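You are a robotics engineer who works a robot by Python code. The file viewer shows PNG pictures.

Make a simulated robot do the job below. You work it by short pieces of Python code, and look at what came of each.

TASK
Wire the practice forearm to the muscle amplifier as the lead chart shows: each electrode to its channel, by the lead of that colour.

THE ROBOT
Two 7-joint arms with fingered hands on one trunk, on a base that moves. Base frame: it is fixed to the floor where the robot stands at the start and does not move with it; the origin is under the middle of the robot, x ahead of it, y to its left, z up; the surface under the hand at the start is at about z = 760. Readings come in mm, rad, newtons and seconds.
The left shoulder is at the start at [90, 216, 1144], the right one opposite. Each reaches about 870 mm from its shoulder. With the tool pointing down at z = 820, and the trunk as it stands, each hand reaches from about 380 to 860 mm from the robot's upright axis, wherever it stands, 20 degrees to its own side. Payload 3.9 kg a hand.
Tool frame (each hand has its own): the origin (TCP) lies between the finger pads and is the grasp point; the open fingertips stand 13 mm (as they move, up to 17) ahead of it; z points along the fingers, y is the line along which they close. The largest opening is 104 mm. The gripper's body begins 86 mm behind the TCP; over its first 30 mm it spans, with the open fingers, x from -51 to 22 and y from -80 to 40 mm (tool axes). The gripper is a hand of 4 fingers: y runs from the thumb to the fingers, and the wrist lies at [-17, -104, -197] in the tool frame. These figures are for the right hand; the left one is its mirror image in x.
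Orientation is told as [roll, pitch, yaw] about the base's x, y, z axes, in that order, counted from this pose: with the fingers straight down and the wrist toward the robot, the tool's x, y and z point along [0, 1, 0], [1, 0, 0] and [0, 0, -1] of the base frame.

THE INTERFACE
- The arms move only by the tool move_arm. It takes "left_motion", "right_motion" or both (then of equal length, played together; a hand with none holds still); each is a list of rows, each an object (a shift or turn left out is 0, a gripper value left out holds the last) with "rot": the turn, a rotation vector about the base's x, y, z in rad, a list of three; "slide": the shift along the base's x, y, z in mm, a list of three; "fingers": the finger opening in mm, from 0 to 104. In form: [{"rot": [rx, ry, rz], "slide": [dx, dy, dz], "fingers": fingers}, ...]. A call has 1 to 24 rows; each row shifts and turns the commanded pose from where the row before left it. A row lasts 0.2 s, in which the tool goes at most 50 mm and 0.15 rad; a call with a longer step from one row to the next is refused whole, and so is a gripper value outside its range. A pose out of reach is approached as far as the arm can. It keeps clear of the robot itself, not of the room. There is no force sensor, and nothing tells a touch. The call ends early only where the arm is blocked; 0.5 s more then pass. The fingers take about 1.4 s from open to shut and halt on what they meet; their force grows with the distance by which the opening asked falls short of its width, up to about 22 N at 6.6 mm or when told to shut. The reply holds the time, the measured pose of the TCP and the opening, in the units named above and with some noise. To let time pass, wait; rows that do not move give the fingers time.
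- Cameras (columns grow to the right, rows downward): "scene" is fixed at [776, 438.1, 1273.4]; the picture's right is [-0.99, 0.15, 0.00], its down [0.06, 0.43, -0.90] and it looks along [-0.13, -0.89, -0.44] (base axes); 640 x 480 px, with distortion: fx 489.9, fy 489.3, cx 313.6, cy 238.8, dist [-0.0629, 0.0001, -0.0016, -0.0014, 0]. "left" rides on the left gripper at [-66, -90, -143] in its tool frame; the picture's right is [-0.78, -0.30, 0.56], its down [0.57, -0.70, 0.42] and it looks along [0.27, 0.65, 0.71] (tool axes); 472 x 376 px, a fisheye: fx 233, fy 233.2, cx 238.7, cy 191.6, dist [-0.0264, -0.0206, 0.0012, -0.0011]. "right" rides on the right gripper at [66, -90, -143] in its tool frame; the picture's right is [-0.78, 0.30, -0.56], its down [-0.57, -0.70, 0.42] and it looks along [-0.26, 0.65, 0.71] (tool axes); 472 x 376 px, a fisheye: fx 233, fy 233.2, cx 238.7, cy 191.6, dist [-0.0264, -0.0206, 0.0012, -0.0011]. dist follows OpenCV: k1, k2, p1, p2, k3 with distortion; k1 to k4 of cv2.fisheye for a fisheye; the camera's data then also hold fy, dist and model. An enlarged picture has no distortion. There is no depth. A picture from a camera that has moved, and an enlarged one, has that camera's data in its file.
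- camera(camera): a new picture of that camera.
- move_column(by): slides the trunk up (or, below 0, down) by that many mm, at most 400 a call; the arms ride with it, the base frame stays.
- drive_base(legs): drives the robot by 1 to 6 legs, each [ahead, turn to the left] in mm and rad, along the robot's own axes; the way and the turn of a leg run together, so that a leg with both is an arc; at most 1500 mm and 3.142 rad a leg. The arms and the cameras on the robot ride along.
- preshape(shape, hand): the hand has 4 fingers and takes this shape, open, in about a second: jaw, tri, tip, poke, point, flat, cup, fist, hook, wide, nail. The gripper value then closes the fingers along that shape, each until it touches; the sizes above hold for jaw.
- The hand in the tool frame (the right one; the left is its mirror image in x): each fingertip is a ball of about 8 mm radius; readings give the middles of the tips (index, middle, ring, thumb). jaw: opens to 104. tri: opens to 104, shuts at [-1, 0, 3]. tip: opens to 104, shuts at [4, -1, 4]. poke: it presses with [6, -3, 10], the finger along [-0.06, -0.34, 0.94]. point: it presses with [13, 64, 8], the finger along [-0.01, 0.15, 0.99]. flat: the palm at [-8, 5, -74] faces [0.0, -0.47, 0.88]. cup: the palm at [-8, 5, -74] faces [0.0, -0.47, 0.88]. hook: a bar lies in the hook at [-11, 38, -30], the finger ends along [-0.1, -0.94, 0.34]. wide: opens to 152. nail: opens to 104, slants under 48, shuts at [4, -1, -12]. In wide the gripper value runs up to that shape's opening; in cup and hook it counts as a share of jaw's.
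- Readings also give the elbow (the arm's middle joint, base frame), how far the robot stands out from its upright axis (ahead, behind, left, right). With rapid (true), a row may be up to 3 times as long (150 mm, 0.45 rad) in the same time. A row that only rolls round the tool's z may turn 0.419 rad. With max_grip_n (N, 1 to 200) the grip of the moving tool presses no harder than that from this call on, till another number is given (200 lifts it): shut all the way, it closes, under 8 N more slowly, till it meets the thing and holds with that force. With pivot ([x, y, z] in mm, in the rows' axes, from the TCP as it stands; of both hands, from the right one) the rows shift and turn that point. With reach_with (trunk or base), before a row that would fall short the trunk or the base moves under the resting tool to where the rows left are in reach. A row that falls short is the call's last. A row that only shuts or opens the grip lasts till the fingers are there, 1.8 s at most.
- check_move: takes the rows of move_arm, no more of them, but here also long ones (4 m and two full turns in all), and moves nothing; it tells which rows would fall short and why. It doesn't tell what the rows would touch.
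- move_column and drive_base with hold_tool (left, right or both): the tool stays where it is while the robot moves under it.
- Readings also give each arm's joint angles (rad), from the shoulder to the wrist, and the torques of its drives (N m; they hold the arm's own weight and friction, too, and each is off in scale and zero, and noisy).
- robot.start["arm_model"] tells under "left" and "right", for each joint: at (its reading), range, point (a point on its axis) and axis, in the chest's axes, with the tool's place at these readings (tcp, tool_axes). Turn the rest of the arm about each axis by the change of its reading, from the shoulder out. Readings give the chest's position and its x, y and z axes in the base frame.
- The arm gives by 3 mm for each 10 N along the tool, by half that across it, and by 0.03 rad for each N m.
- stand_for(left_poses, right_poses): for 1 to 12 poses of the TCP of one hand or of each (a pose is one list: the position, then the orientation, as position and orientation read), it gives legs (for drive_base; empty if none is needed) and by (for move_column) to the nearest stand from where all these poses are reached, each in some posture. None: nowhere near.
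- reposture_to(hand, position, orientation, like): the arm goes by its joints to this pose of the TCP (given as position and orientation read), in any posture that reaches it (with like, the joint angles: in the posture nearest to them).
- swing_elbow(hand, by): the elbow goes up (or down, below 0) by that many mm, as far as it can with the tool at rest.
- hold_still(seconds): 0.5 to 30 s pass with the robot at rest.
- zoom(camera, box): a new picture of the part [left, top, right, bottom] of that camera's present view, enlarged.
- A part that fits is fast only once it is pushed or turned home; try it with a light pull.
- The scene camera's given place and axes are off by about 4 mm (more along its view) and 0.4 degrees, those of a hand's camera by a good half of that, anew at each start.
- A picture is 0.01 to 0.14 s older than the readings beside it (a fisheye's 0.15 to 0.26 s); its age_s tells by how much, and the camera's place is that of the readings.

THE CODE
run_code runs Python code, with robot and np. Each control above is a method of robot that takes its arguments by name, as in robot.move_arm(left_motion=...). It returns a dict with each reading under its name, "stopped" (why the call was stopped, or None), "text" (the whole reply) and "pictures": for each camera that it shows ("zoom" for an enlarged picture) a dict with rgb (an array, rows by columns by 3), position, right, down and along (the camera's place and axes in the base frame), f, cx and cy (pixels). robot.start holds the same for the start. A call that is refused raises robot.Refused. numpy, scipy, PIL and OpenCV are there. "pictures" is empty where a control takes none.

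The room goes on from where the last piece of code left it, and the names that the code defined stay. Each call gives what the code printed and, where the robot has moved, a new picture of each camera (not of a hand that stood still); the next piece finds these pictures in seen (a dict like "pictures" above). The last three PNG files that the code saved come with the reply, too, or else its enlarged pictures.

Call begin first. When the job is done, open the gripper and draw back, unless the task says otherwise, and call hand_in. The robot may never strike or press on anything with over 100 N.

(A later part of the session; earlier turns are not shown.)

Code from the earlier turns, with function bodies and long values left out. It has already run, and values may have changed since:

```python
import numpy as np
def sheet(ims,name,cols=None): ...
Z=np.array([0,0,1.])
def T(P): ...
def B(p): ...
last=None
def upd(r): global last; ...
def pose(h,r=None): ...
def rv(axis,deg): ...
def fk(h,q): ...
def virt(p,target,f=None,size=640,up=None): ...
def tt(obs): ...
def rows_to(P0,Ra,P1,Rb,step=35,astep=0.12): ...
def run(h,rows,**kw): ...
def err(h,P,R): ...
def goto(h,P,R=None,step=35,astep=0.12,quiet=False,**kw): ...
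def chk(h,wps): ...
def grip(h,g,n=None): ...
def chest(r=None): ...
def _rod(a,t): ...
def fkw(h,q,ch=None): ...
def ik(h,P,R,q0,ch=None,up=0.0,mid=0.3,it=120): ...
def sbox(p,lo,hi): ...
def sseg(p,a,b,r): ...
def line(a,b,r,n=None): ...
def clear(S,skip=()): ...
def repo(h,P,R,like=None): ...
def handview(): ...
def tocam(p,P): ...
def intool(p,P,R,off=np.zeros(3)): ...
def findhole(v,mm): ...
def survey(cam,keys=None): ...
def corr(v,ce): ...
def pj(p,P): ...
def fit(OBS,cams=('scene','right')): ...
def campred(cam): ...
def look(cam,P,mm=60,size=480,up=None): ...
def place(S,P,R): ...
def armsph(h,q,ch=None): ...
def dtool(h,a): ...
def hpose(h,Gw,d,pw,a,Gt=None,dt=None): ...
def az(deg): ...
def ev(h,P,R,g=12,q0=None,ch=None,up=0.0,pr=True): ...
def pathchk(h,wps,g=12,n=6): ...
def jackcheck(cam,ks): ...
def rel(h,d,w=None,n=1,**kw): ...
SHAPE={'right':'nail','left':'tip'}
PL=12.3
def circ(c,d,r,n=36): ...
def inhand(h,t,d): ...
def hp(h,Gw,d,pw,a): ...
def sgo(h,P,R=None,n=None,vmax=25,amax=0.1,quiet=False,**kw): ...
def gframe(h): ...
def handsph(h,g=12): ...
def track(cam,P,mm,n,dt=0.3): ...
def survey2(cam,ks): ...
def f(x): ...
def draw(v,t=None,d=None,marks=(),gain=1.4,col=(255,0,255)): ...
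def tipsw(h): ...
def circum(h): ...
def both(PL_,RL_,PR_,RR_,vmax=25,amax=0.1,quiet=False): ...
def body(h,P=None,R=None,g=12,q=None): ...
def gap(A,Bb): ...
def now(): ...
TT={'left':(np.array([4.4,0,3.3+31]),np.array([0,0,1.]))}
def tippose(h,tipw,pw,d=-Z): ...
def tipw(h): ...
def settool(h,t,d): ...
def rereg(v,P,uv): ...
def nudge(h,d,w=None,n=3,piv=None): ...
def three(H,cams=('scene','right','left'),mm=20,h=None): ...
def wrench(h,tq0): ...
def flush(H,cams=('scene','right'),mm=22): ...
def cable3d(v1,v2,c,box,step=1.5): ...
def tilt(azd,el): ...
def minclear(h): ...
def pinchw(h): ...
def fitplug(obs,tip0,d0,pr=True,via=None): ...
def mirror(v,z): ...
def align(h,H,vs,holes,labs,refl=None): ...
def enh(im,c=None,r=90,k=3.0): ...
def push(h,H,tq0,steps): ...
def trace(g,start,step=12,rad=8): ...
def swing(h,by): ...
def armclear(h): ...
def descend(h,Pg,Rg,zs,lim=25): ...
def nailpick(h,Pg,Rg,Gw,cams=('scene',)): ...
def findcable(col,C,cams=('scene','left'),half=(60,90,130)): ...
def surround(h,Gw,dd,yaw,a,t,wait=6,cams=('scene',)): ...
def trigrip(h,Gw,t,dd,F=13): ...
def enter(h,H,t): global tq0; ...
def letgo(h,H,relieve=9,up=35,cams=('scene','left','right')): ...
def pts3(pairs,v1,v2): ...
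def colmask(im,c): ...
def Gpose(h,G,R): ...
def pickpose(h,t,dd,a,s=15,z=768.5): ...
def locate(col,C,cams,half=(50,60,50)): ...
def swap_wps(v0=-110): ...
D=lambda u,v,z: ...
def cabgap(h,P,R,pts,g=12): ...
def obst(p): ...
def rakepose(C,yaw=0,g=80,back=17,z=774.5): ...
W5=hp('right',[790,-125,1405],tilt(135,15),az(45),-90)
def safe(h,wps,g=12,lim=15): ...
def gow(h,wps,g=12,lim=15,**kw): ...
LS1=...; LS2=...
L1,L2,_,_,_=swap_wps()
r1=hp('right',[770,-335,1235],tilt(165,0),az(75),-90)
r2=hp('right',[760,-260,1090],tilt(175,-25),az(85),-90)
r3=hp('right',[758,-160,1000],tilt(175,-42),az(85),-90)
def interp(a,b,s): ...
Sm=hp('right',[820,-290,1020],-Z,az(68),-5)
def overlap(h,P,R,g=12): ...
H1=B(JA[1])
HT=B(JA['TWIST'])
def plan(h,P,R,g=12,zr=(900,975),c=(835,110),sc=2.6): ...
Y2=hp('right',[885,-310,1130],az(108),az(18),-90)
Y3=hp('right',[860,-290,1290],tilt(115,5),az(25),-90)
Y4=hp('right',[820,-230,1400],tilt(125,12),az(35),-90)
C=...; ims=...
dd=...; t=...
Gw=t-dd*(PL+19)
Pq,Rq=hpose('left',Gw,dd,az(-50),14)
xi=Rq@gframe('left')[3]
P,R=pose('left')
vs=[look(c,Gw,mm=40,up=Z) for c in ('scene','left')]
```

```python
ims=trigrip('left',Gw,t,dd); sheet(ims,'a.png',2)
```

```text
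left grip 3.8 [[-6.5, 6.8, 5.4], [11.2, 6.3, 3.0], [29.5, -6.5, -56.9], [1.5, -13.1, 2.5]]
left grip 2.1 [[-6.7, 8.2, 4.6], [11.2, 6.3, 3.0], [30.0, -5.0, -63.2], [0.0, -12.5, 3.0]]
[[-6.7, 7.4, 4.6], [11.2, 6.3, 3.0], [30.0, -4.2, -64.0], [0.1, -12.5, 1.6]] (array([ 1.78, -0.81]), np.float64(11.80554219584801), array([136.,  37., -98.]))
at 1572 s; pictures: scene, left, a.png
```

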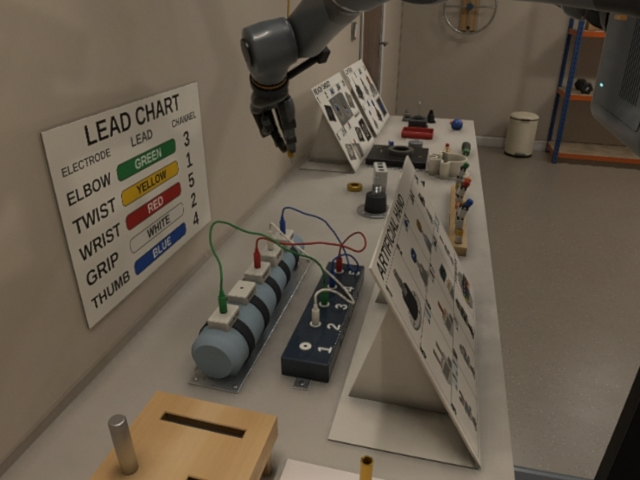

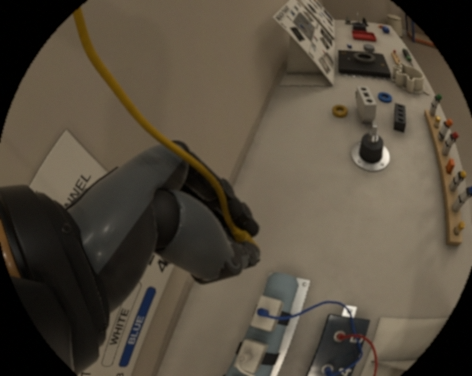

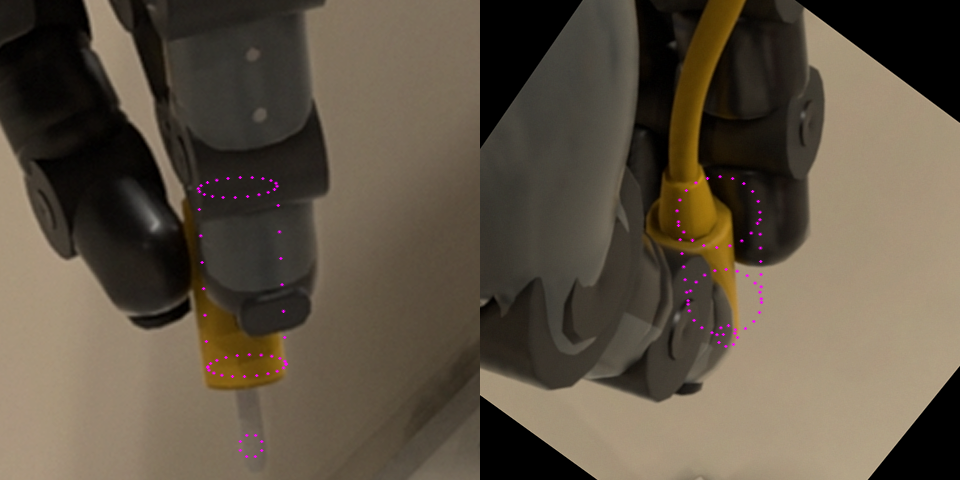

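```python
gs=[round(gap(body('left',*interp(a0,a1,s)),body('right',*interp(b0,b1,s)))) for a0,a1,b0,b1 in ((pose('left'),L1,pose('right'),r1),(L1,L2,r1,r2)) for s in (0.25,0.5,0.75)]; print(gs)
if min(gs)>50 and safe('right',[r1,r2,r3]) and safe('left',[L1,L2]):
    both(*L1,*r1); both(*L2,*r2); gow('right',[r3],vmax=12); upd(robot.hold_still(seconds=1)); now()
    sheet([draw(look('scene',B([780,-150,1110]),mm=170,up=Z)),draw(look('scene',B([770,-150,1010]),mm=70,up=Z)),draw(look('left',B([780,-150,1050]),mm=110,up=Z))],'a.png'); print(circum('left'))
```

```text
[106, 120, 127, 119, 111, 121]
path: hand (58.9, 'poster') arm (61.1, 'poster') ik 0.0 q [ 0.24  1.13 -0.67  2.16  0.55 -0.45 -0.3 ]
path: hand (129.2, 'wall') arm (220.3, 'poster') ik 0.0 q [ 2.03  0.7  -1.48  1.47  1.89 -0.98  0.36]
left at [ 797.83 -109.29 1132.2 ] err [ 0.54 -0.12  1.69] 0.47 elbow [ 533.43  237.24 1448.1 ] q [2.103, 0.613, -1.943, 1.585, 2.105, -0.475, 0.325]
right at [ 773.37 -335.32 1222.6 ] err [ 1.08 -0.48 -0.74] 0.34 elbow [ 401.26 -483.59 1305.7 ] q [0.927, 1.464, -0.478, 1.613, 2.039, -1.41, -0.597]
left at [ 798.45 -110.44 1288.9 ] err [-0.33  0.81 -0.1 ] 0.13 elbow [ 508.85  239.96 1492.3 ] q [2.239, 0.672, -1.756, 1.443, 2.173, -0.826, 0.253]
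right at [ 771.37 -261.57 1079.2 ] err [-1.74  1.11  0.79] 0.5 elbow [ 346.91 -504.57 1280.9 ] q [0.447, 1.553, -0.483, 2.096, 1.756, -0.646, -0.806]
path: hand (58.9, 'poster') arm (61.2, 'poster') ik 0.0 q [ 0.23  1.12 -0.66  2.16  0.56 -0.46 -0.32]
right at [ 769.4  -161.58  994.4 ] err [ 0.73  0.9  -1.16] 0.29 elbow [ 339.14 -469.32 1141.5 ] q [0.208, 1.098, -0.632, 2.166, 0.576, -0.482, -0.365]
left hand [(171.1, 'wall'), (326.0, 'poster')] arm [(291.0, 'wall'), (358.5, 'poster')]
right hand [(60.1, 'poster'), (140.1, 'elec')] arm [(61.9, 'poster'), (183.7, 'gusset')]
between 186
(array([ 0.93, -1.57]), np.float64(11.831323346543611), array([131.,  34., -91.]))
at 1584 s; pictures: scene, right, left, a.png
```

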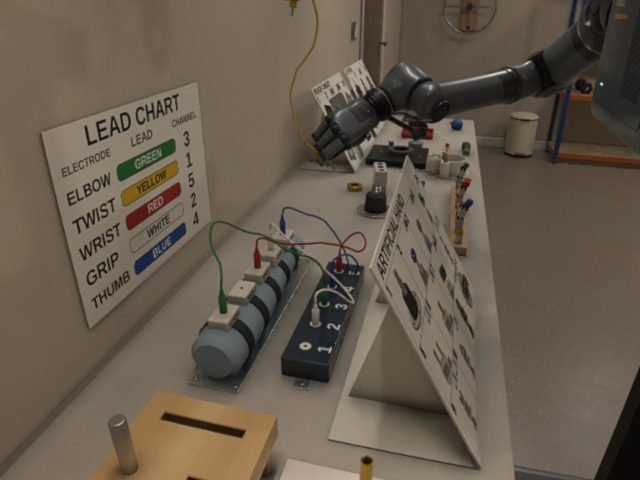

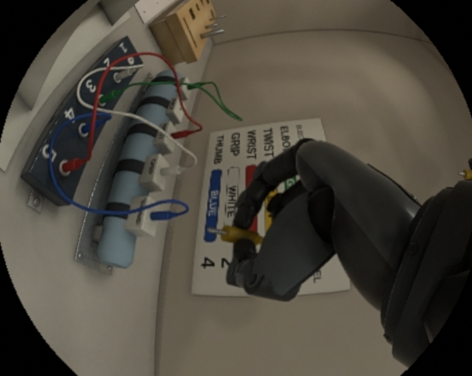

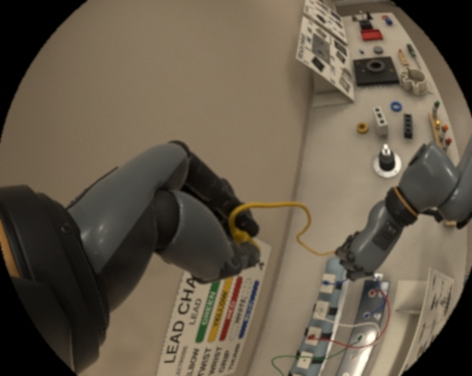

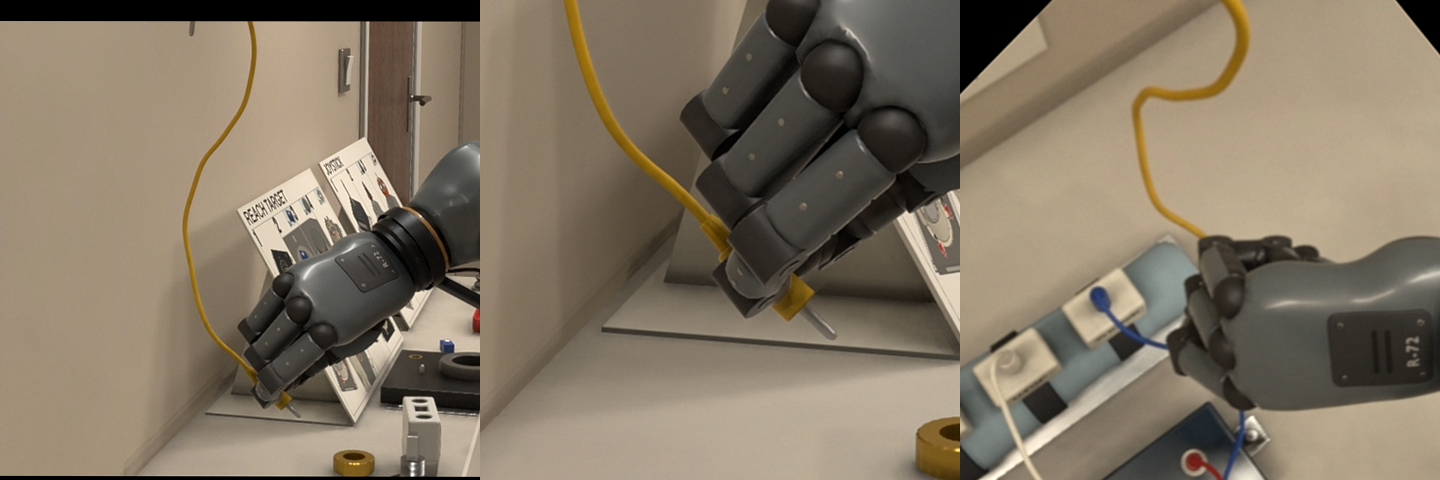

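```python
P,R=pose('left'); sgo('left',P+Z*15,vmax=6)
grip('right',50,200); upd(robot.hold_still(seconds=1))
P,R=pose('right'); gow('right',[(P+D(-30,-18,5),R)],50,vmax=8); upd(robot.hold_still(seconds=2))
ims=[draw(look('scene',B([780,-150,1000]),mm=90,up=Z)),draw(look('left',B([780,-150,1020]),mm=90,up=Z))]
sheet(ims,'a.png'); now()
```

```text
left at [ 799.52 -109.64 1303.9 ] err [-1.15 -1.6   0.5 ] 0.11 elbow [ 498.72  236.15 1498.8 ] q [2.264, 0.663, -1.756, 1.405, 2.215, -0.855, 0.225]
right grip 50.4 [[10.0, 30.1, -10.3], [-10.9, -4.1, -47.1], [-30.5, -7.3, -53.9], [0.0, -33.7, -10.4]]
path: hand (63.7, 'poster') arm (66.7, 'poster') ik 0.0 q [ 0.09  1.21 -0.57  2.26  0.55 -0.42 -0.31]
right at [ 738.54 -178.34  997.8 ] err [ 0.69 -1.1   1.4 ] 0.0 elbow [ 308.95 -484.14 1159.9 ] q [0.075, 1.192, -0.555, 2.26, 0.56, -0.436, -0.337]
left hand [(170.0, 'wall'), (338.8, 'poster')] arm [(289.9, 'wall'), (359.6, 'poster')]
right hand [(69.2, 'poster'), (156.4, 'elec')] arm [(86.0, 'poster'), (197.4, 'gusset')]
between 210
at 1592 s; pictures: scene, right, left, a.png
```

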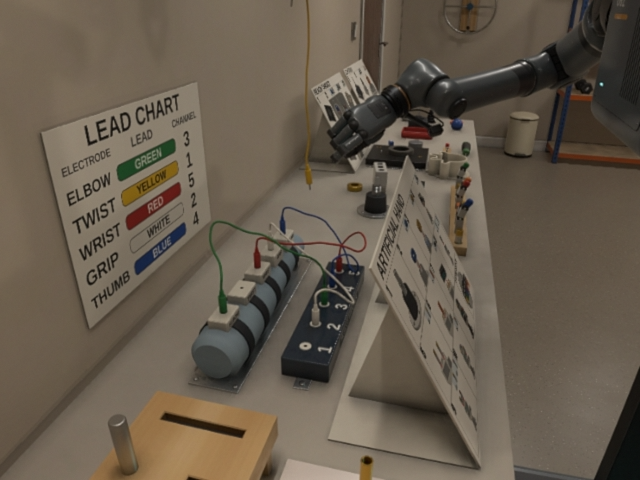

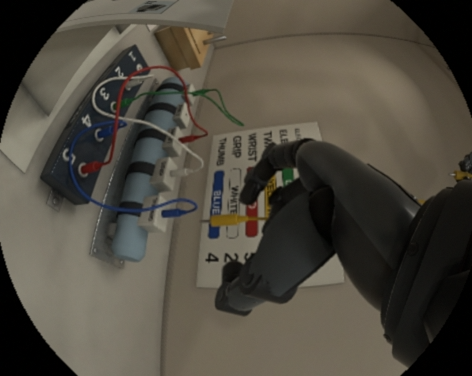

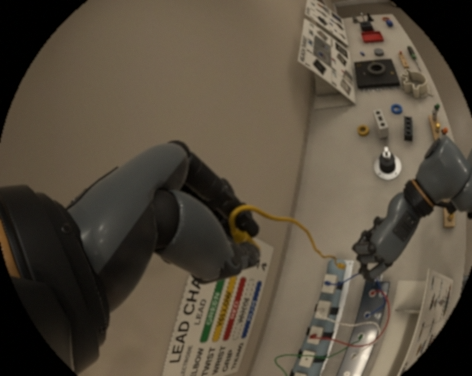

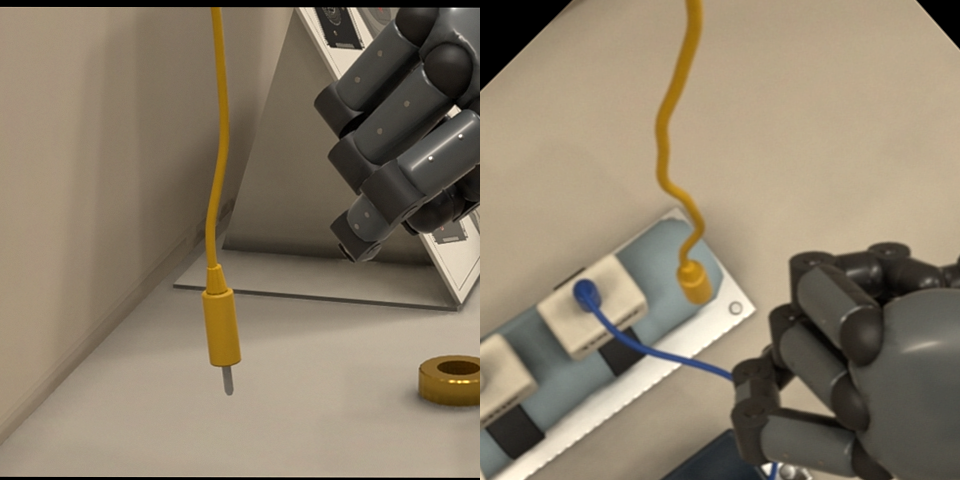

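```python
P,R=pose('right')
if gow('right',[(P+D(0,-110,20),R)],50,vmax=15):
    upd(robot.preshape(shape='tri',hand='right')); SHAPE['right']='tri'; grip('right',30,200)
    S1=hp('right',[866,-220,1018],-Z,az(60),15)
    gow('right',[Sm,S1],30); upd(robot.hold_still(seconds=25)); now()
    C=locate('yellow',B([788,-142,970]),('scene','right')); print(T(C))
    vs=[look(c,C,mm=45,up=Z) for c in ('scene','right')]
    sheet([draw(v) for v in vs],'a.png')
```

```text
path: hand (76.5, 'poster') arm (101.0, 'poster') ik 0.0 q [ 0.04  1.7  -0.58  2.2   0.87  0.02 -0.33]
right at [ 739.57 -287.38 1016.9 ] err [-1.04 -0.97  0.9 ] 0.11 elbow [ 296.59 -510.89 1300.3 ] q [0.045, 1.705, -0.576, 2.201, 0.897, 0.016, -0.36]
right grip 29.9 [[9.6, 22.7, 3.6], [-10.7, 21.9, 4.3], [-30.5, -7.3, -53.9], [0.4, -24.1, 3.6]]
path: hand (85.7, 'wall') arm (127.8, 'wall') ik 0.0 q [ 1.5   0.91 -2.1   0.81 -0.09  1.1   1.81]
right at [ 816.62 -292.12 1025.2 ] err [ 1.4   1.3  -1.52] 0.34 elbow [ 438.22 -462.06 1236.1 ] q [0.841, 1.218, -0.89, 1.222, -1.11, 1.082, 1.887]
right at [ 866.08 -219.09 1021.3 ] err [-0.98 -2.12  0.68] 0.5 elbow [ 531.26 -364.92 1223.6 ] q [1.112, 0.81, -1.018, 0.625, -1.049, 1.339, 2.046]
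left hand [(170.0, 'wall'), (339.1, 'poster')] arm [(290.3, 'wall'), (360.2, 'poster')]
right hand [(85.7, 'wall'), (176.3, 'elec')] arm [(111.6, 'wall'), (239.5, 'poster')]
between 169
[ 784. -138.  968.]
at 1628 s; pictures: scene, right, a.png
```

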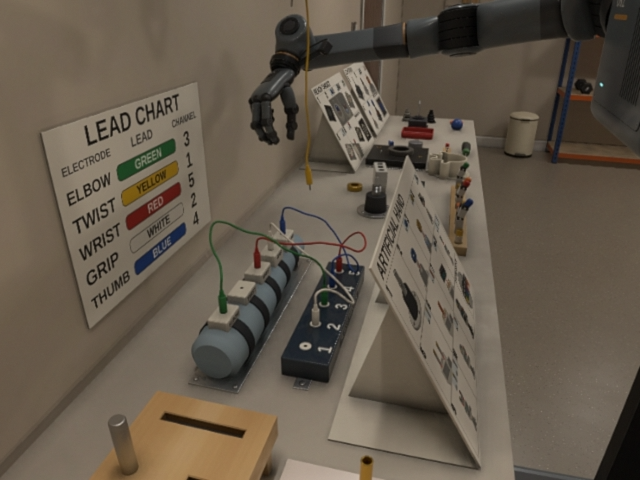

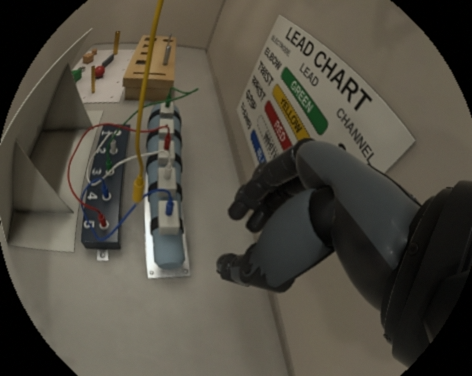

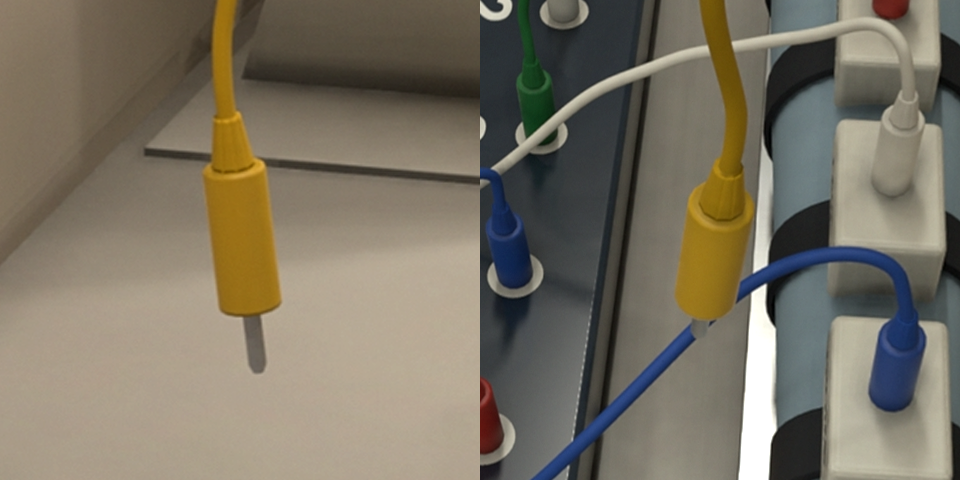

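```python
t,dd=fitplug([(vs[0],{'tip':(257,365),'face':(250,307),'rear':(234,167),'relief':(228,116)}),(vs[1],{'tip':(219,328),'face':(226,295),'rear':(241,206),'relief':(249,171)})],C-Z*25,-Z)
Gw=t-dd*(PL+19); Pq,Rq=hpose('right',Gw,dd,az(60),16); xi=Rq@gframe('right')[3]
wps=[(Pq,Rq),hp('right',[735,-50,1010],-Z,az(75),5),tippose('right',HT+D(-45,25,130),az(28)),tippose('right',HT+D(-45,25,14),az(28)),tippose('right',HT+D(0,0,12),az(28)),tippose('right',HT+D(0,0,-22),az(28))]
print(safe('right',wps,lim=0))
for w in wps[1:]: ev('right',*w); ev('right',*w,q0=[1.2,0.6,-1.3,1.3,1.7,-0.8,0])
```

```text
fit res [ 0.8 -0.   0.5 -0.3  0.4  0.3  0.4  0.4  0.8 -0.1  0.4 -0.3  0.5  0.1  0.3  0. ] tip [ 780.85 -141.41  942.11] dir [-0.11 -0.04 -0.99] 
path: hand (10.4, 'elec') arm (47.7, 'poster') ik 32.6 q [ 1.45  0.4  -2.04  1.27  0.66 -0.27  1.68]
True
q [ 1.04  0.99 -1.13  1.52 -1.25  0.97  2.4 ] e 0.0 hand [(116.4, 'poster'), (155.1, 'elec'), (168.8, 'arm')] arm [(181.8, 'poster'), (203.1, 'wall')]
q [ 1.13  1.06 -1.17  1.9   1.72 -0.89 -0.33] e 0.0 hand [(116.4, 'poster'), (155.1, 'elec'), (168.8, 'arm')] arm [(168.9, 'poster'), (282.3, 'gusset')]
q [ 0.59 -0.21 -0.13  1.51 -2.81  1.4   2.95] e 88.9 hand [(145.3, 'poster'), (156.1, 'elec'), (167.3, 'arm')] arm [(23.5, 'poster'), (97.9, 'gusset')]
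q [ 1.32  0.61 -1.42  1.72  0.85 -0.86  1.2 ] e 0.0 hand [(145.3, 'poster'), (156.1, 'elec'), (167.3, 'arm')] arm [(112.0, 'poster'), (225.5, 'gusset')]
q [ 0.47 -0.17 -0.19  1.32 -2.81  1.11  2.95] e 54.3 hand [(40.1, 'elec'), (51.6, 'arm'), (61.1, 'poster')] arm [(-28.0, 'poster'), (54.8, 'gusset')]
q [ 1.08  0.47 -1.44  1.51  0.62 -0.74  1.18] e 0.0 hand [(40.1, 'elec'), (51.6, 'arm'), (61.1, 'poster')] arm [(15.5, 'poster'), (126.5, 'gusset')]
q [ 0.6  -0.12 -0.1   1.14 -2.81  1.06  2.95] e 12.4 hand [(41.5, 'elec'), (54.8, 'arm'), (100.1, 'poster')] arm [(-28.6, 'poster'), (70.3, 'gusset')]
q [ 1.13  0.47 -1.45  1.38  0.78 -0.64  1.05] e 0.0 hand [(41.5, 'elec'), (54.8, 'arm'), (100.1, 'poster')] arm [(45.7, 'poster'), (149.4, 'gusset')]
q [ 0.59 -0.11 -0.12  1.04 -2.81  0.97  2.95] e 0.3 hand [(10.4, 'elec'), (23.5, 'arm'), (91.8, 'poster')] arm [(-38.8, 'poster'), (61.0, 'gusset')]
q [ 1.08  0.41 -1.46  1.28  0.73 -0.59  1.03] e 0.0 hand [(10.4, 'elec'), (23.5, 'arm'), (91.8, 'poster')] arm [(22.4, 'poster'), (124.5, 'gusset')]
at 1628 s; pictures: scene
```

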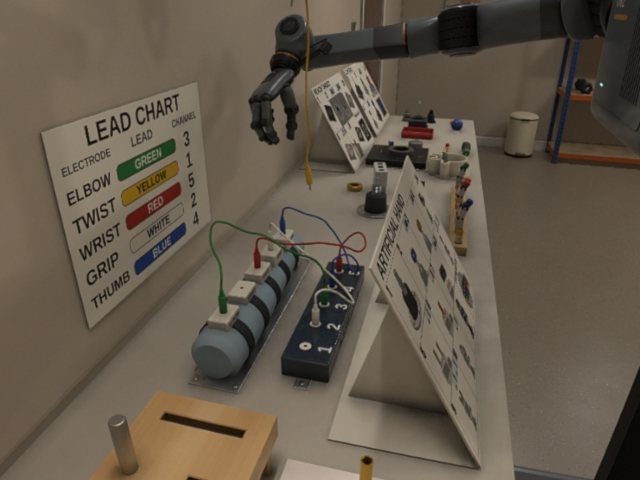

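```python
F1=hp('right',[730,-440,1130],-Z,az(55),10)
if gow('right',[(pose('right')[0]+D(-20,-90,40),pose('right')[1]),F1],30):
    q,e,_,_=ev('right',*F1,q0=[0.7,1.3,-0.6,1.7,1.8,-1.1,-0.4])
    repo('right',*F1,like=q)
    if last['right_joint angles'][5]<0:
        gow('right',[(S1[0]+D(-20,-90,40),S1[1]),S1],30); upd(robot.hold_still(seconds=5)); now()
        vs=[look(c,C,mm=45,up=Z) for c in ('scene','right')]
        sheet([draw(v,t,dd) for v in vs],'a.png')
```

```text
path: hand (89.0, 'wall') arm (116.7, 'wall') ik 0.0 q [ 0.83  1.59 -0.93  1.13 -0.75  1.42  1.92]
right at [ 846.94 -311.33 1060.9 ] err [-2.13  0.92  0.9 ] 0.26 elbow [ 511.22 -393.85 1244.7 ] q [1.107, 0.962, -0.986, 0.604, -1.011, 1.484, 1.953]
right at [ 727.42 -440.14 1133.4 ] err [ 1.3  -0.79  0.55] 0.47 elbow [ 373.57 -494.91 1299.9 ] q [0.749, 1.557, -0.784, 1.131, -0.819, 1.449, 1.95]
q [ 0.6   1.52 -0.36  1.44  2.14 -1.47 -0.81] e 0.0 hand [(228.7, 'wall'), (280.7, 'knob'), (314.0, 'wblk')] arm [(278.2, 'wall'), (352.9, 'poster')]
right repo None [ 730.28 -440.19 1134.4 ] err [-1.57 -0.74 -0.45] 0.17 elbow [ 366.32 -499.52 1284.2 ] q [0.583, 1.501, -0.318, 1.443, 2.115, -1.489, -0.789]
path: hand (85.7, 'wall') arm (127.0, 'wall') ik 0.0 q [ 1.03  0.82 -0.71  1.05  1.78 -1.36 -0.68]
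right at [ 843.02 -311.86 1061.3 ] err [2.08 0.65 0.68] 0.12 elbow [ 498.35 -407.06 1227.3 ] q [0.988, 0.956, -0.572, 1.047, 1.808, -1.524, -0.768]
right at [ 865.78 -220.64 1023.1 ] err [-0.68 -0.57 -1.12] 0.38 elbow [ 520.7  -371.21 1208.5 ] q [1.005, 0.796, -0.646, 1.049, 1.73, -1.389, -0.682]
left hand [(170.0, 'wall'), (339.1, 'poster')] arm [(291.0, 'wall'), (360.4, 'poster')]
right hand [(85.0, 'wall'), (177.9, 'elec')] arm [(127.0, 'wall'), (233.5, 'poster')]
between 125
at 1648 s; pictures: scene, a.png
```

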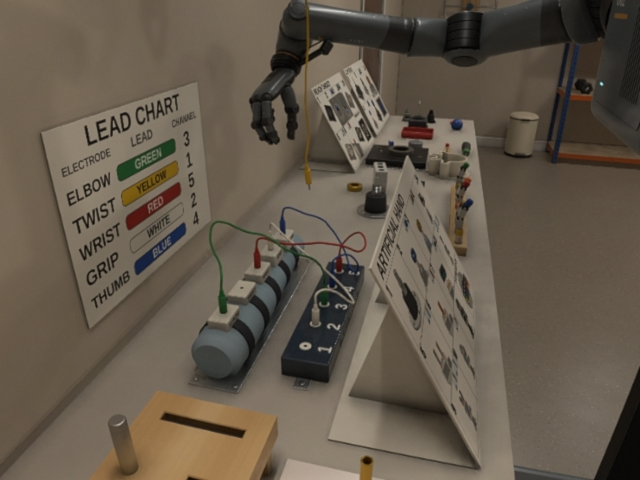

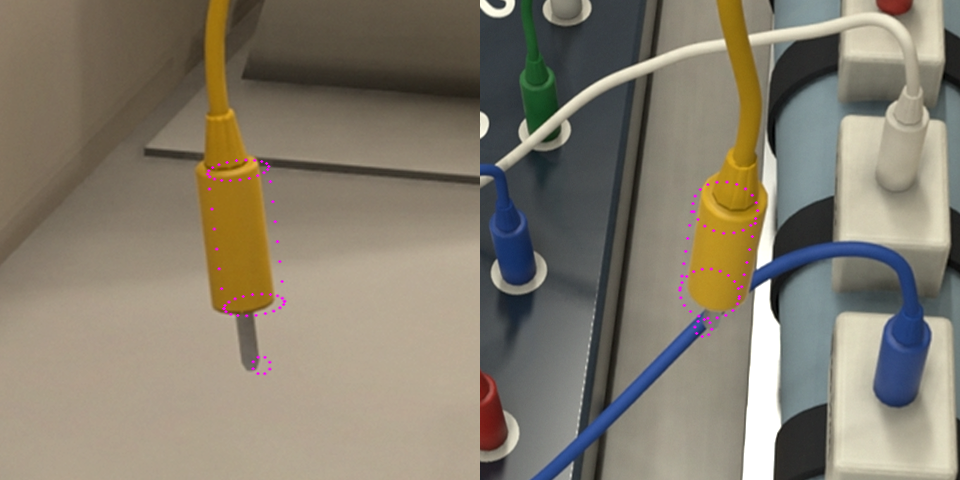

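```python
t,dd=fitplug([(vs[0],{'tip':(250,363),'face':(243,305),'rear':(227,165),'relief':(221,114)}),(vs[1],{'tip':(230,320),'face':(237,286),'rear':(254,194),'relief':(261,158)})],t,dd)
Gw=t-dd*(PL+19); Pq,Rq=hpose('right',Gw,dd,az(60),14); xi=Rq@gframe('right')[3]
vs=surround('right',Gw-xi*3.2,dd,60,14,t,wait=8); P,R=pose('right'); print('plug in tool',R.T@(Gw-P))
```

```text
fit res [ 0.2 -0.1  0.1 -0.4  0.   0.3  0.   0.4  0.2 -0.1  0.1 -0.3  0.   0.2 -0.   0.1] tip [ 782.39 -139.98  942.99] dir [-0.1  -0.05 -0.99] 
path: hand (91.2, 'wall') arm (132.6, 'wall') ik 0.0 q [ 0.86  0.87 -0.78  1.51  1.66 -1.24 -0.35]
right at [ 820.07 -162.76  988.4 ] err [1.8  0.92 0.81] 0.18 elbow [ 507.93 -379.68 1183.9 ] q [0.925, 0.81, -0.744, 1.314, 1.677, -1.316, -0.454]
right at [ 788.92 -141.4   976.3 ] err [-1.19  0.4   0.91] 0.25 elbow [ 486.44 -396.13 1175.  ] q [0.836, 0.86, -0.749, 1.511, 1.635, -1.251, -0.337]
left hand [(170.0, 'wall'), (339.1, 'poster')] arm [(289.1, 'wall'), (359.0, 'poster')]
right hand [(104.2, 'elec'), (115.8, 'arm')] arm [(177.4, 'poster'), (203.6, 'wall')]
between 77
plug in tool [3.74 1.25 3.42]
at 1660 s; pictures: scene, right, a.png
```

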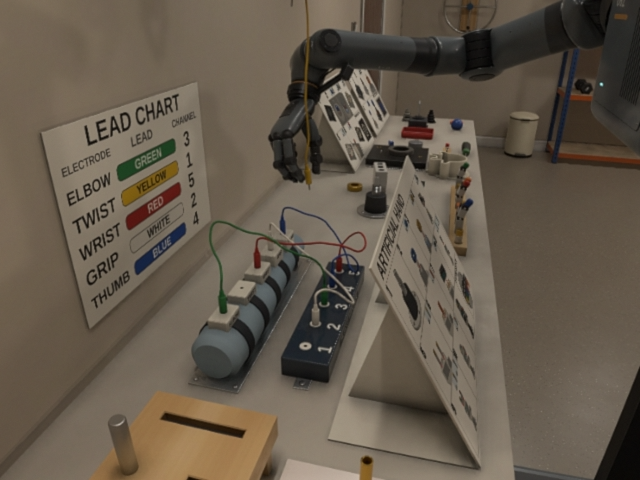

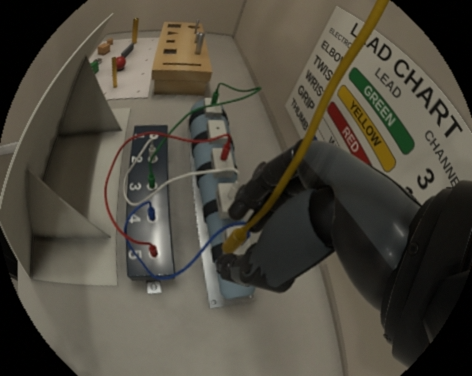

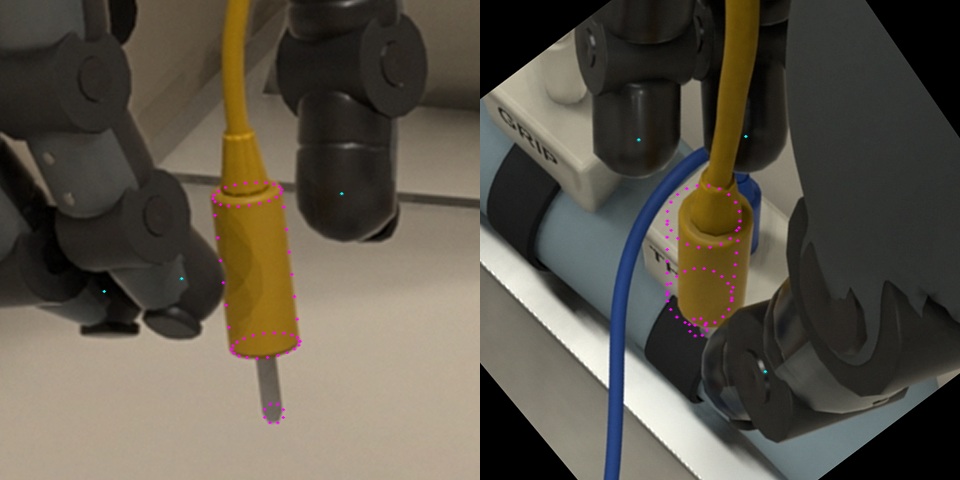

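```python
nudge('right',-xi*0.7); upd(robot.hold_still(seconds=3))
ims=trigrip('right',Gw,t,dd); sheet(ims,'a.png',2)
```

```text
moved [0. 0. 0.] asked [ 0.57 -0.35 -0.21]
right grip 5.6 [[8.2, 8.6, 4.5], [-11.2, 6.0, 2.9], [-30.5, -7.0, -54.9], [-0.2, -12.4, 2.0]]
right grip 4.4 [[6.7, 9.4, 3.9], [-10.8, 5.5, 2.0], [-30.1, -5.3, -63.0], [0.3, -11.9, 2.0]]
[[6.8, 8.8, 4.5], [-11.2, 4.0, 2.5], [-30.3, -3.9, -63.8], [0.3, -11.9, 2.0]] (array([-0.41, -0.31]), np.float64(11.615850386814467), array([ 52., 158., -86.]))
at 1669 s; pictures: scene, right, a.png
```

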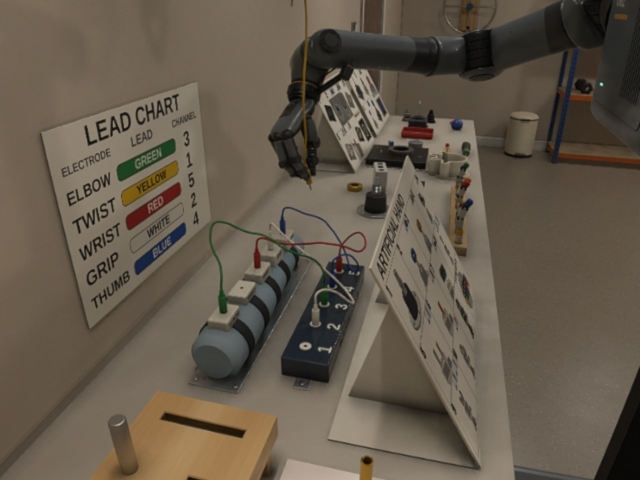

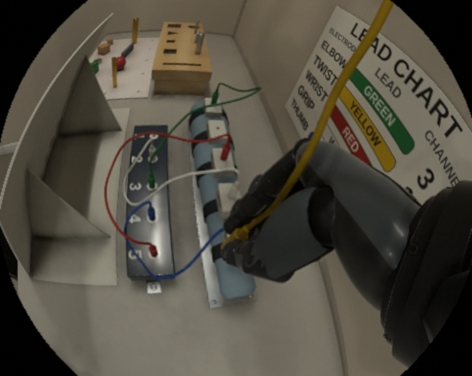

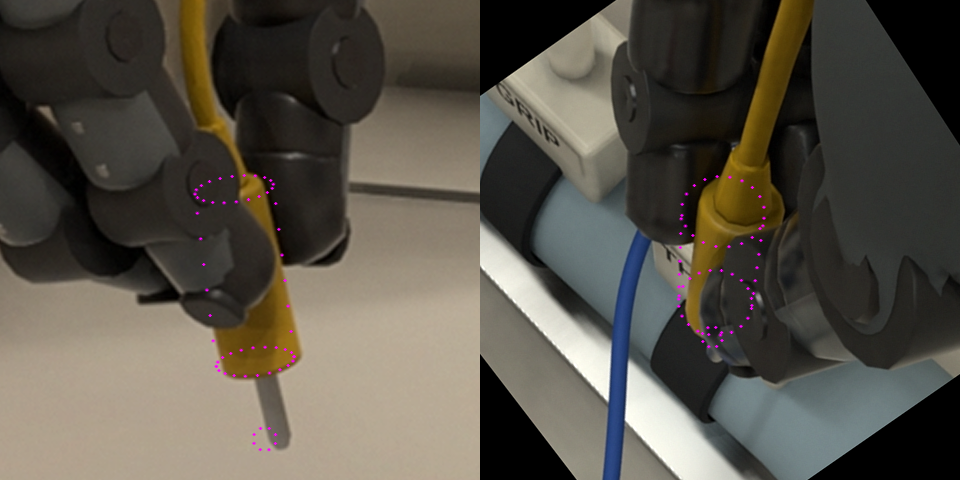

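```python
TT['right']=(np.array([-3.5,-1.5,34.]),np.array([-0.12,-0.05,0.991])); TT['left']=(np.array([5,-3,36.]),np.array([0.13,-0.06,0.99]))
La=hp('left',[775,20,1190],-Z,az(-62),5); Lb=tippose('left',H1+D(12,5,170),az(-85))
Ra_=hp('right',[770,-130,1015],-Z,az(68),12); Rb=hp('right',[745,-70,1015],-Z,az(75),6)
gs=[round(gap(body('left',*interp(a0,a1,s)),body('right',*interp(b0,b1,s)))) for a0,a1,b0,b1 in ((pose('left'),La,pose('right'),Ra_),(La,Lb,Ra_,Rb)) for s in (0.25,0.5,0.75,1)]; print(gs,np.linalg.norm(La[0]-Ra_[0]),np.linalg.norm(Lb[0]-Rb[0]))
if safe('left',[La,Lb]) and safe('right',[Ra_,Rb]) and min(gs)>50:
    both(*La,*Ra_,vmax=15); both(*Lb,*Rb,vmax=12); upd(robot.hold_still(seconds=1)); now()
    t,dd=tipw('left'); vs=[look(c,t+Z*12,mm=28,up=Z) for c in ('scene','right','left')]
    sheet([draw(v,t,dd) for v in vs],'a.png'); print(circum('left'),circum('right'))
```

```text
[80, 93, 114, 122, 108, 109, 122, 137] 231.88898850543984 221.7121766352094
path: hand (103.6, 'poster') arm (183.6, 'poster') ik 0.0 q [ 1.26  1.24 -1.37  1.79  2.25 -0.93 -0.94]
path: hand (112.0, 'elec') arm (165.1, 'poster') ik 0.0 q [ 0.84  0.92 -0.79  1.85  1.57 -1.16 -0.37]
left at [ 772.12   20.79 1192.9 ] err [1.41 0.13 0.99] 0.34 elbow [ 493.4   360.13 1448.7 ] q [2.018, 1.065, -1.754, 1.775, 2.265, -0.747, -0.171]
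right at [ 769.73 -131.06 1018.  ] err [-0.64 -0.18  0.97] 0.58 elbow [ 475.53 -414.05 1182.6 ] q [0.801, 0.935, -0.675, 1.691, 1.669, -1.253, -0.412]
left at [ 721.06  147.89 1004.2 ] err [-0.8   0.71 -1.7 ] 0.27 elbow [ 480.13  428.7  1338.8 ] q [1.492, 1.237, -1.648, 1.766, 2.429, -0.85, -1.049]
right at [ 743.27  -70.49 1020.2 ] err [ 0.58 -0.75 -1.3 ] 0.51 elbow [ 479.26 -404.65 1178.3 ] q [0.826, 0.906, -0.757, 1.857, 1.548, -1.185, -0.363]
left hand [(104.1, 'poster'), (153.2, 'elec')] arm [(194.4, 'poster'), (250.4, 'wall')]
right hand [(126.4, 'poster'), (158.6, 'elec')] arm [(163.5, 'poster'), (268.9, 'rack')]
between 135
(array([ 1.27, -0.93]), np.float64(10.83337007793222), array([ 142.,   33., -100.])) (array([-0.41, -0.31]), np.float64(11.615850386814467), array([ 52., 158., -86.]))
at 1680 s; pictures: scene, right, left, a.png
```

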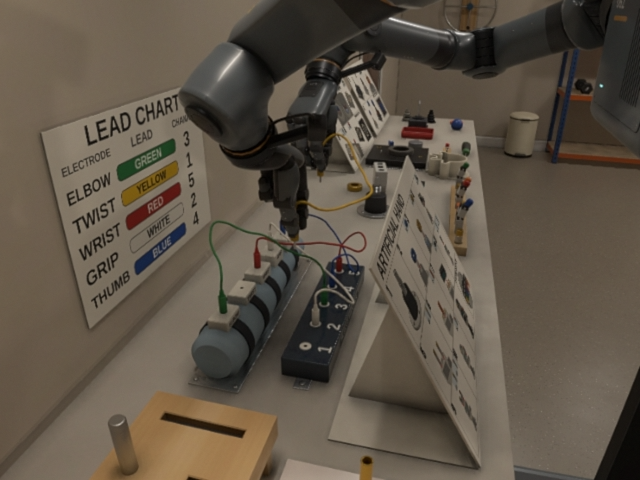

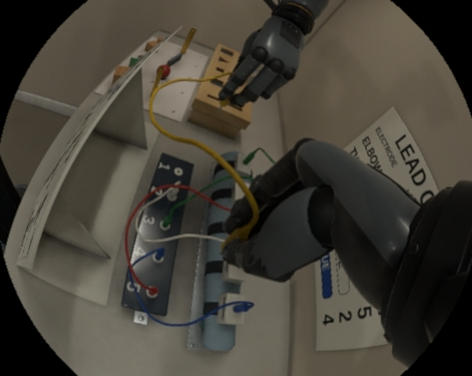

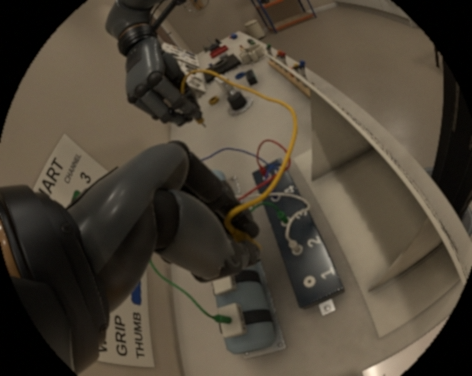

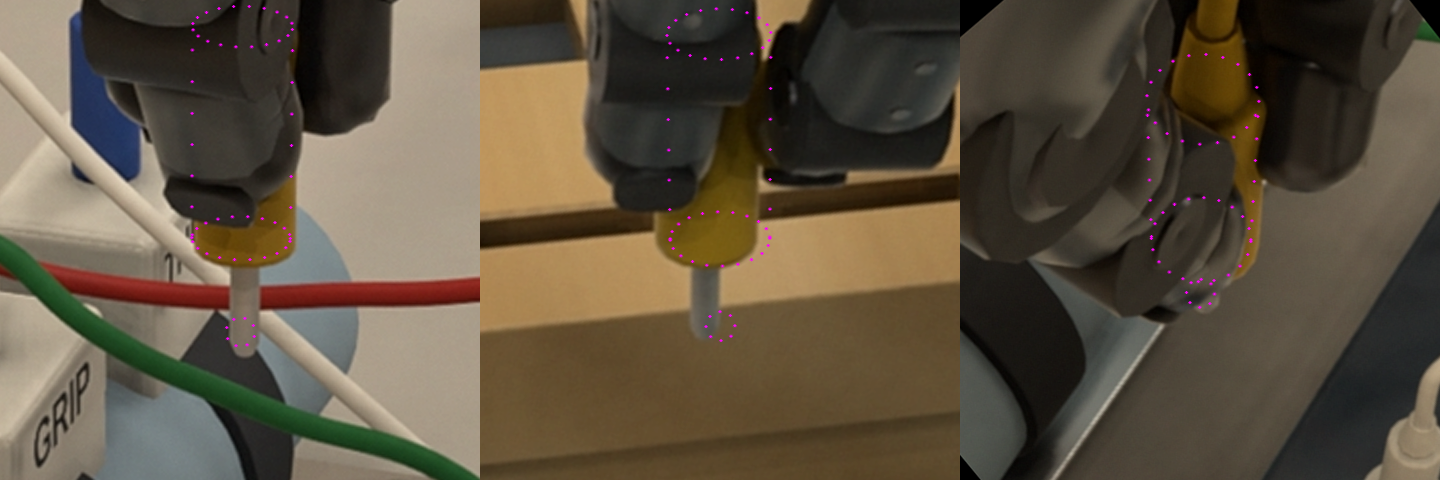

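```python
t,dd=fitplug([(vs[0],{'tip':(244,343),'face':(244,246)}),(vs[1],{'tip':(225,327),'face':(227,240)}),(vs[2],{'tip':(246,300),'rear':(252,100),'relief':(256,30)})],t,dd,via=pinchw('left'))
settool('left',t,dd); YAW=-88
gow('left',[tippose('left',H1+D(3,0,110),az(YAW))],vmax=10)
gow('right',[hp('right',[740,-20,1000],-Z,az(75),6)],vmax=10)
for dz in (60,14):
    w=tippose('left',H1+D(0,0,dz),az(YAW))
    if pathchk('left',[w])[0][1][0]<35: swing('left',40)
    gow('left',[w],vmax=8); print(minclear('left'),np.linalg.norm(pose('left')[0]-pose('right')[0]))
upd(robot.hold_still(seconds=1)); now()
sheet([draw(look(c,H1+D(0,-50,80),mm=140,up=Z)) for c in ('scene','right','left')],'b.png')
vs=three(H1,('scene','right','left'),mm=24,h='left')
```

```text
fit res [ 0.4 -0.3  0.3 -0.1  0.5 -0.   0.3  0.2 -0.2  0.6  0.  -0.2 -0.1  0.2  0.3 -0.2] tip [720.18 149.66 967.38] dir [-0.01  0.05 -1.  ] pinch from face 20.5
in hand: tip [ 3.97 -3.98 36.64] dir [ 0.12 -0.11  0.99]
path: hand (67.6, 'poster') arm (136.3, 'poster') ik 0.0 q [ 1.19  1.18 -1.43  1.72  2.3  -0.86 -1.12]
left at [711.53 147.19 941.7 ] err [ 0.34 -2.75  1.4 ] 0.51 elbow [ 490.34  426.86 1301.  ] q [1.339, 1.159, -1.616, 1.682, 2.447, -0.82, -1.213]
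path: hand (120.0, 'poster') arm (135.9, 'poster') ik 0.0 q [ 0.88  0.81 -0.86  1.82  1.47 -1.13 -0.28]
right at [ 738.77  -22.32 1004.7 ] err [ 0.08  1.07 -0.8 ] 0.34 elbow [ 498.37 -379.08 1164.7 ] q [0.86, 0.794, -0.836, 1.827, 1.45, -1.155, -0.281]
path: hand (33.2, 'poster') arm (97.0, 'poster') ik 0.0 q [ 1.1   1.1  -1.42  1.64  2.26 -0.83 -1.18]
path: hand (33.2, 'poster') arm (97.0, 'poster') ik 0.0 q [ 1.1   1.1  -1.42  1.64  2.26 -0.83 -1.18]
left at [710.09 143.27 894.4 ] err [-1.21  1.17 -1.3 ] 0.31 elbow [ 499.56  416.6  1278.9 ] q [1.258, 1.082, -1.628, 1.614, 2.428, -0.764, -1.276]
(35.3, 'poster') 201.24855278982756
path: hand (29.3, 'poster') arm (63.9, 'poster') ik 0.0 q [ 1.02  1.01 -1.41  1.53  2.23 -0.82 -1.25]
path: hand (29.3, 'poster') arm (63.9, 'poster') ik 0.0 q [ 1.02  1.01 -1.41  1.53  2.23 -0.82 -1.25]
left at [708.62 143.39 846.3 ] err [0.26 1.05 0.8 ] 0.27 elbow [ 504.66  406.5  1245.6 ] q [1.143, 0.99, -1.595, 1.485, 2.419, -0.756, -1.367]
(34.0, 'poster') 231.43625472254772
left hand [(33.8, 'poster'), (44.9, 'amp')] arm [(77.2, 'poster'), (147.4, 'wood')]
right hand [(120.2, 'poster'), (144.6, 'elec')] arm [(136.8, 'poster'), (260.5, 'gusset')]
between 127
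at 1689 s; pictures: scene, right, left, b.png, a.png
```

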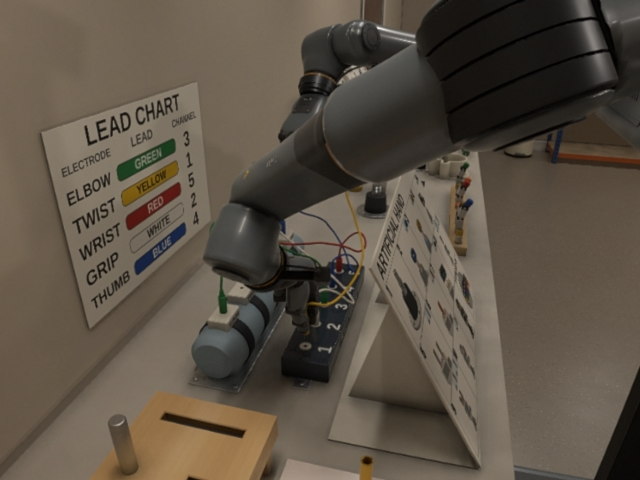

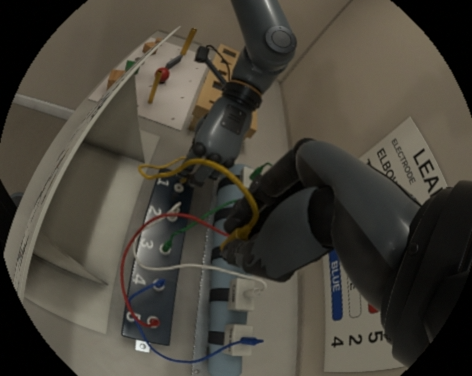

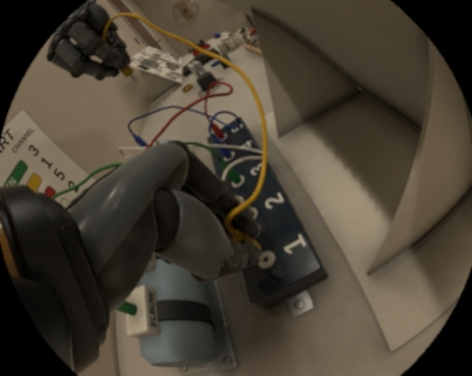

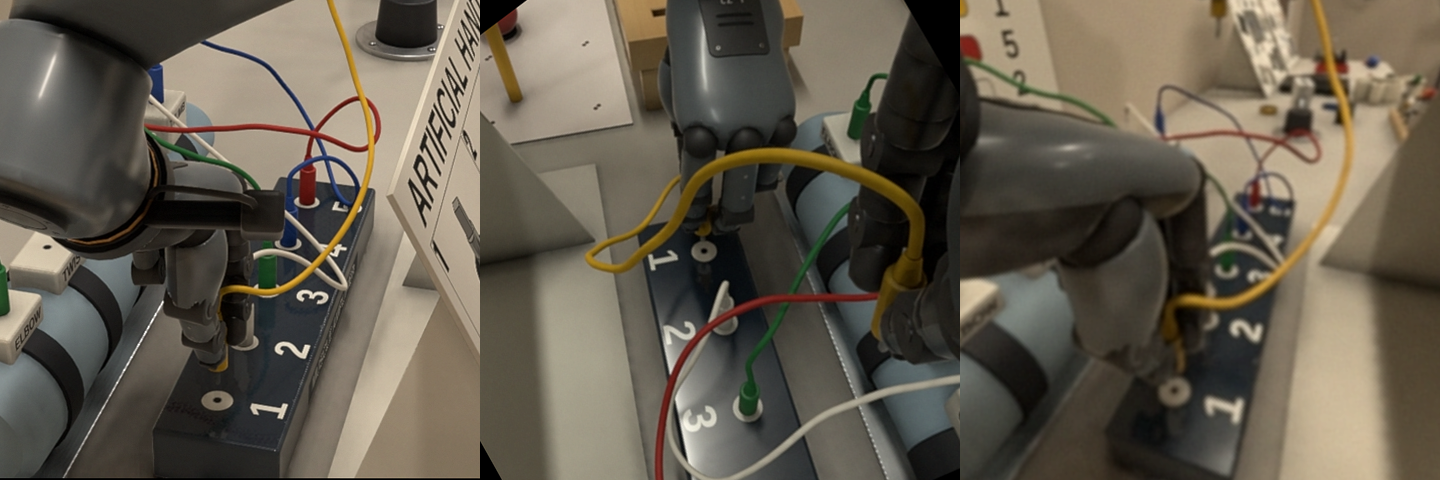

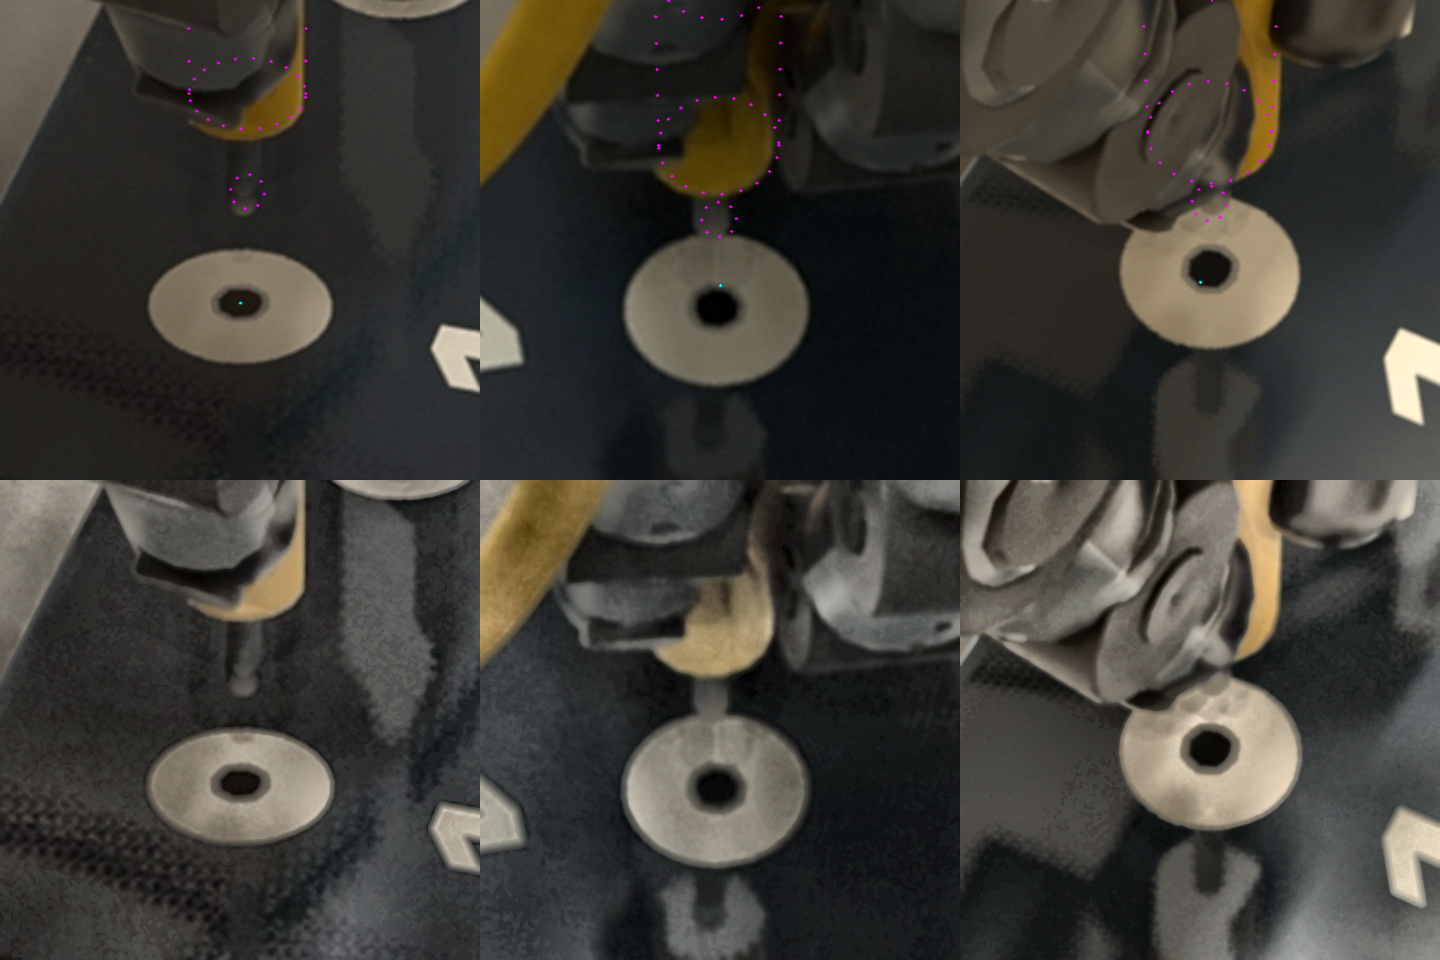

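```python
t,dd=align('left',H1,vs,[(240,303),(237,307),(250,269)],[{'tip':(243,200),'face':(244,105)},{'tip':(231,221),'face':(232,149)},{'tip':(254,197)}])
nudge('left',H1+Z*5-t,n=4); upd(robot.hold_still(seconds=1))
vs=three(H1,('scene','right','left'),mm=20,h='left')
```

```text
fit res [ 0.1 -0.2 -0.2 -0.5 -0.1  0.2  0.1  0.1 -0.2  0.5  0.4  0.2] tip [707.89 145.04 809.96] dir [-0.03  0.01 -1.  ] pinch from face 20.8
tip-hole [-0.56  0.6  13.93] tilt [-1.49  0.59]
in hand: tip [ 3.76 -5.69 35.94] dir [ 0.09 -0.12  0.99]
moved [ -0.86   1.7  -10.1 ] asked [ 0.56 -0.6  -8.93]
at 1692 s; pictures: scene, left, a.png
```

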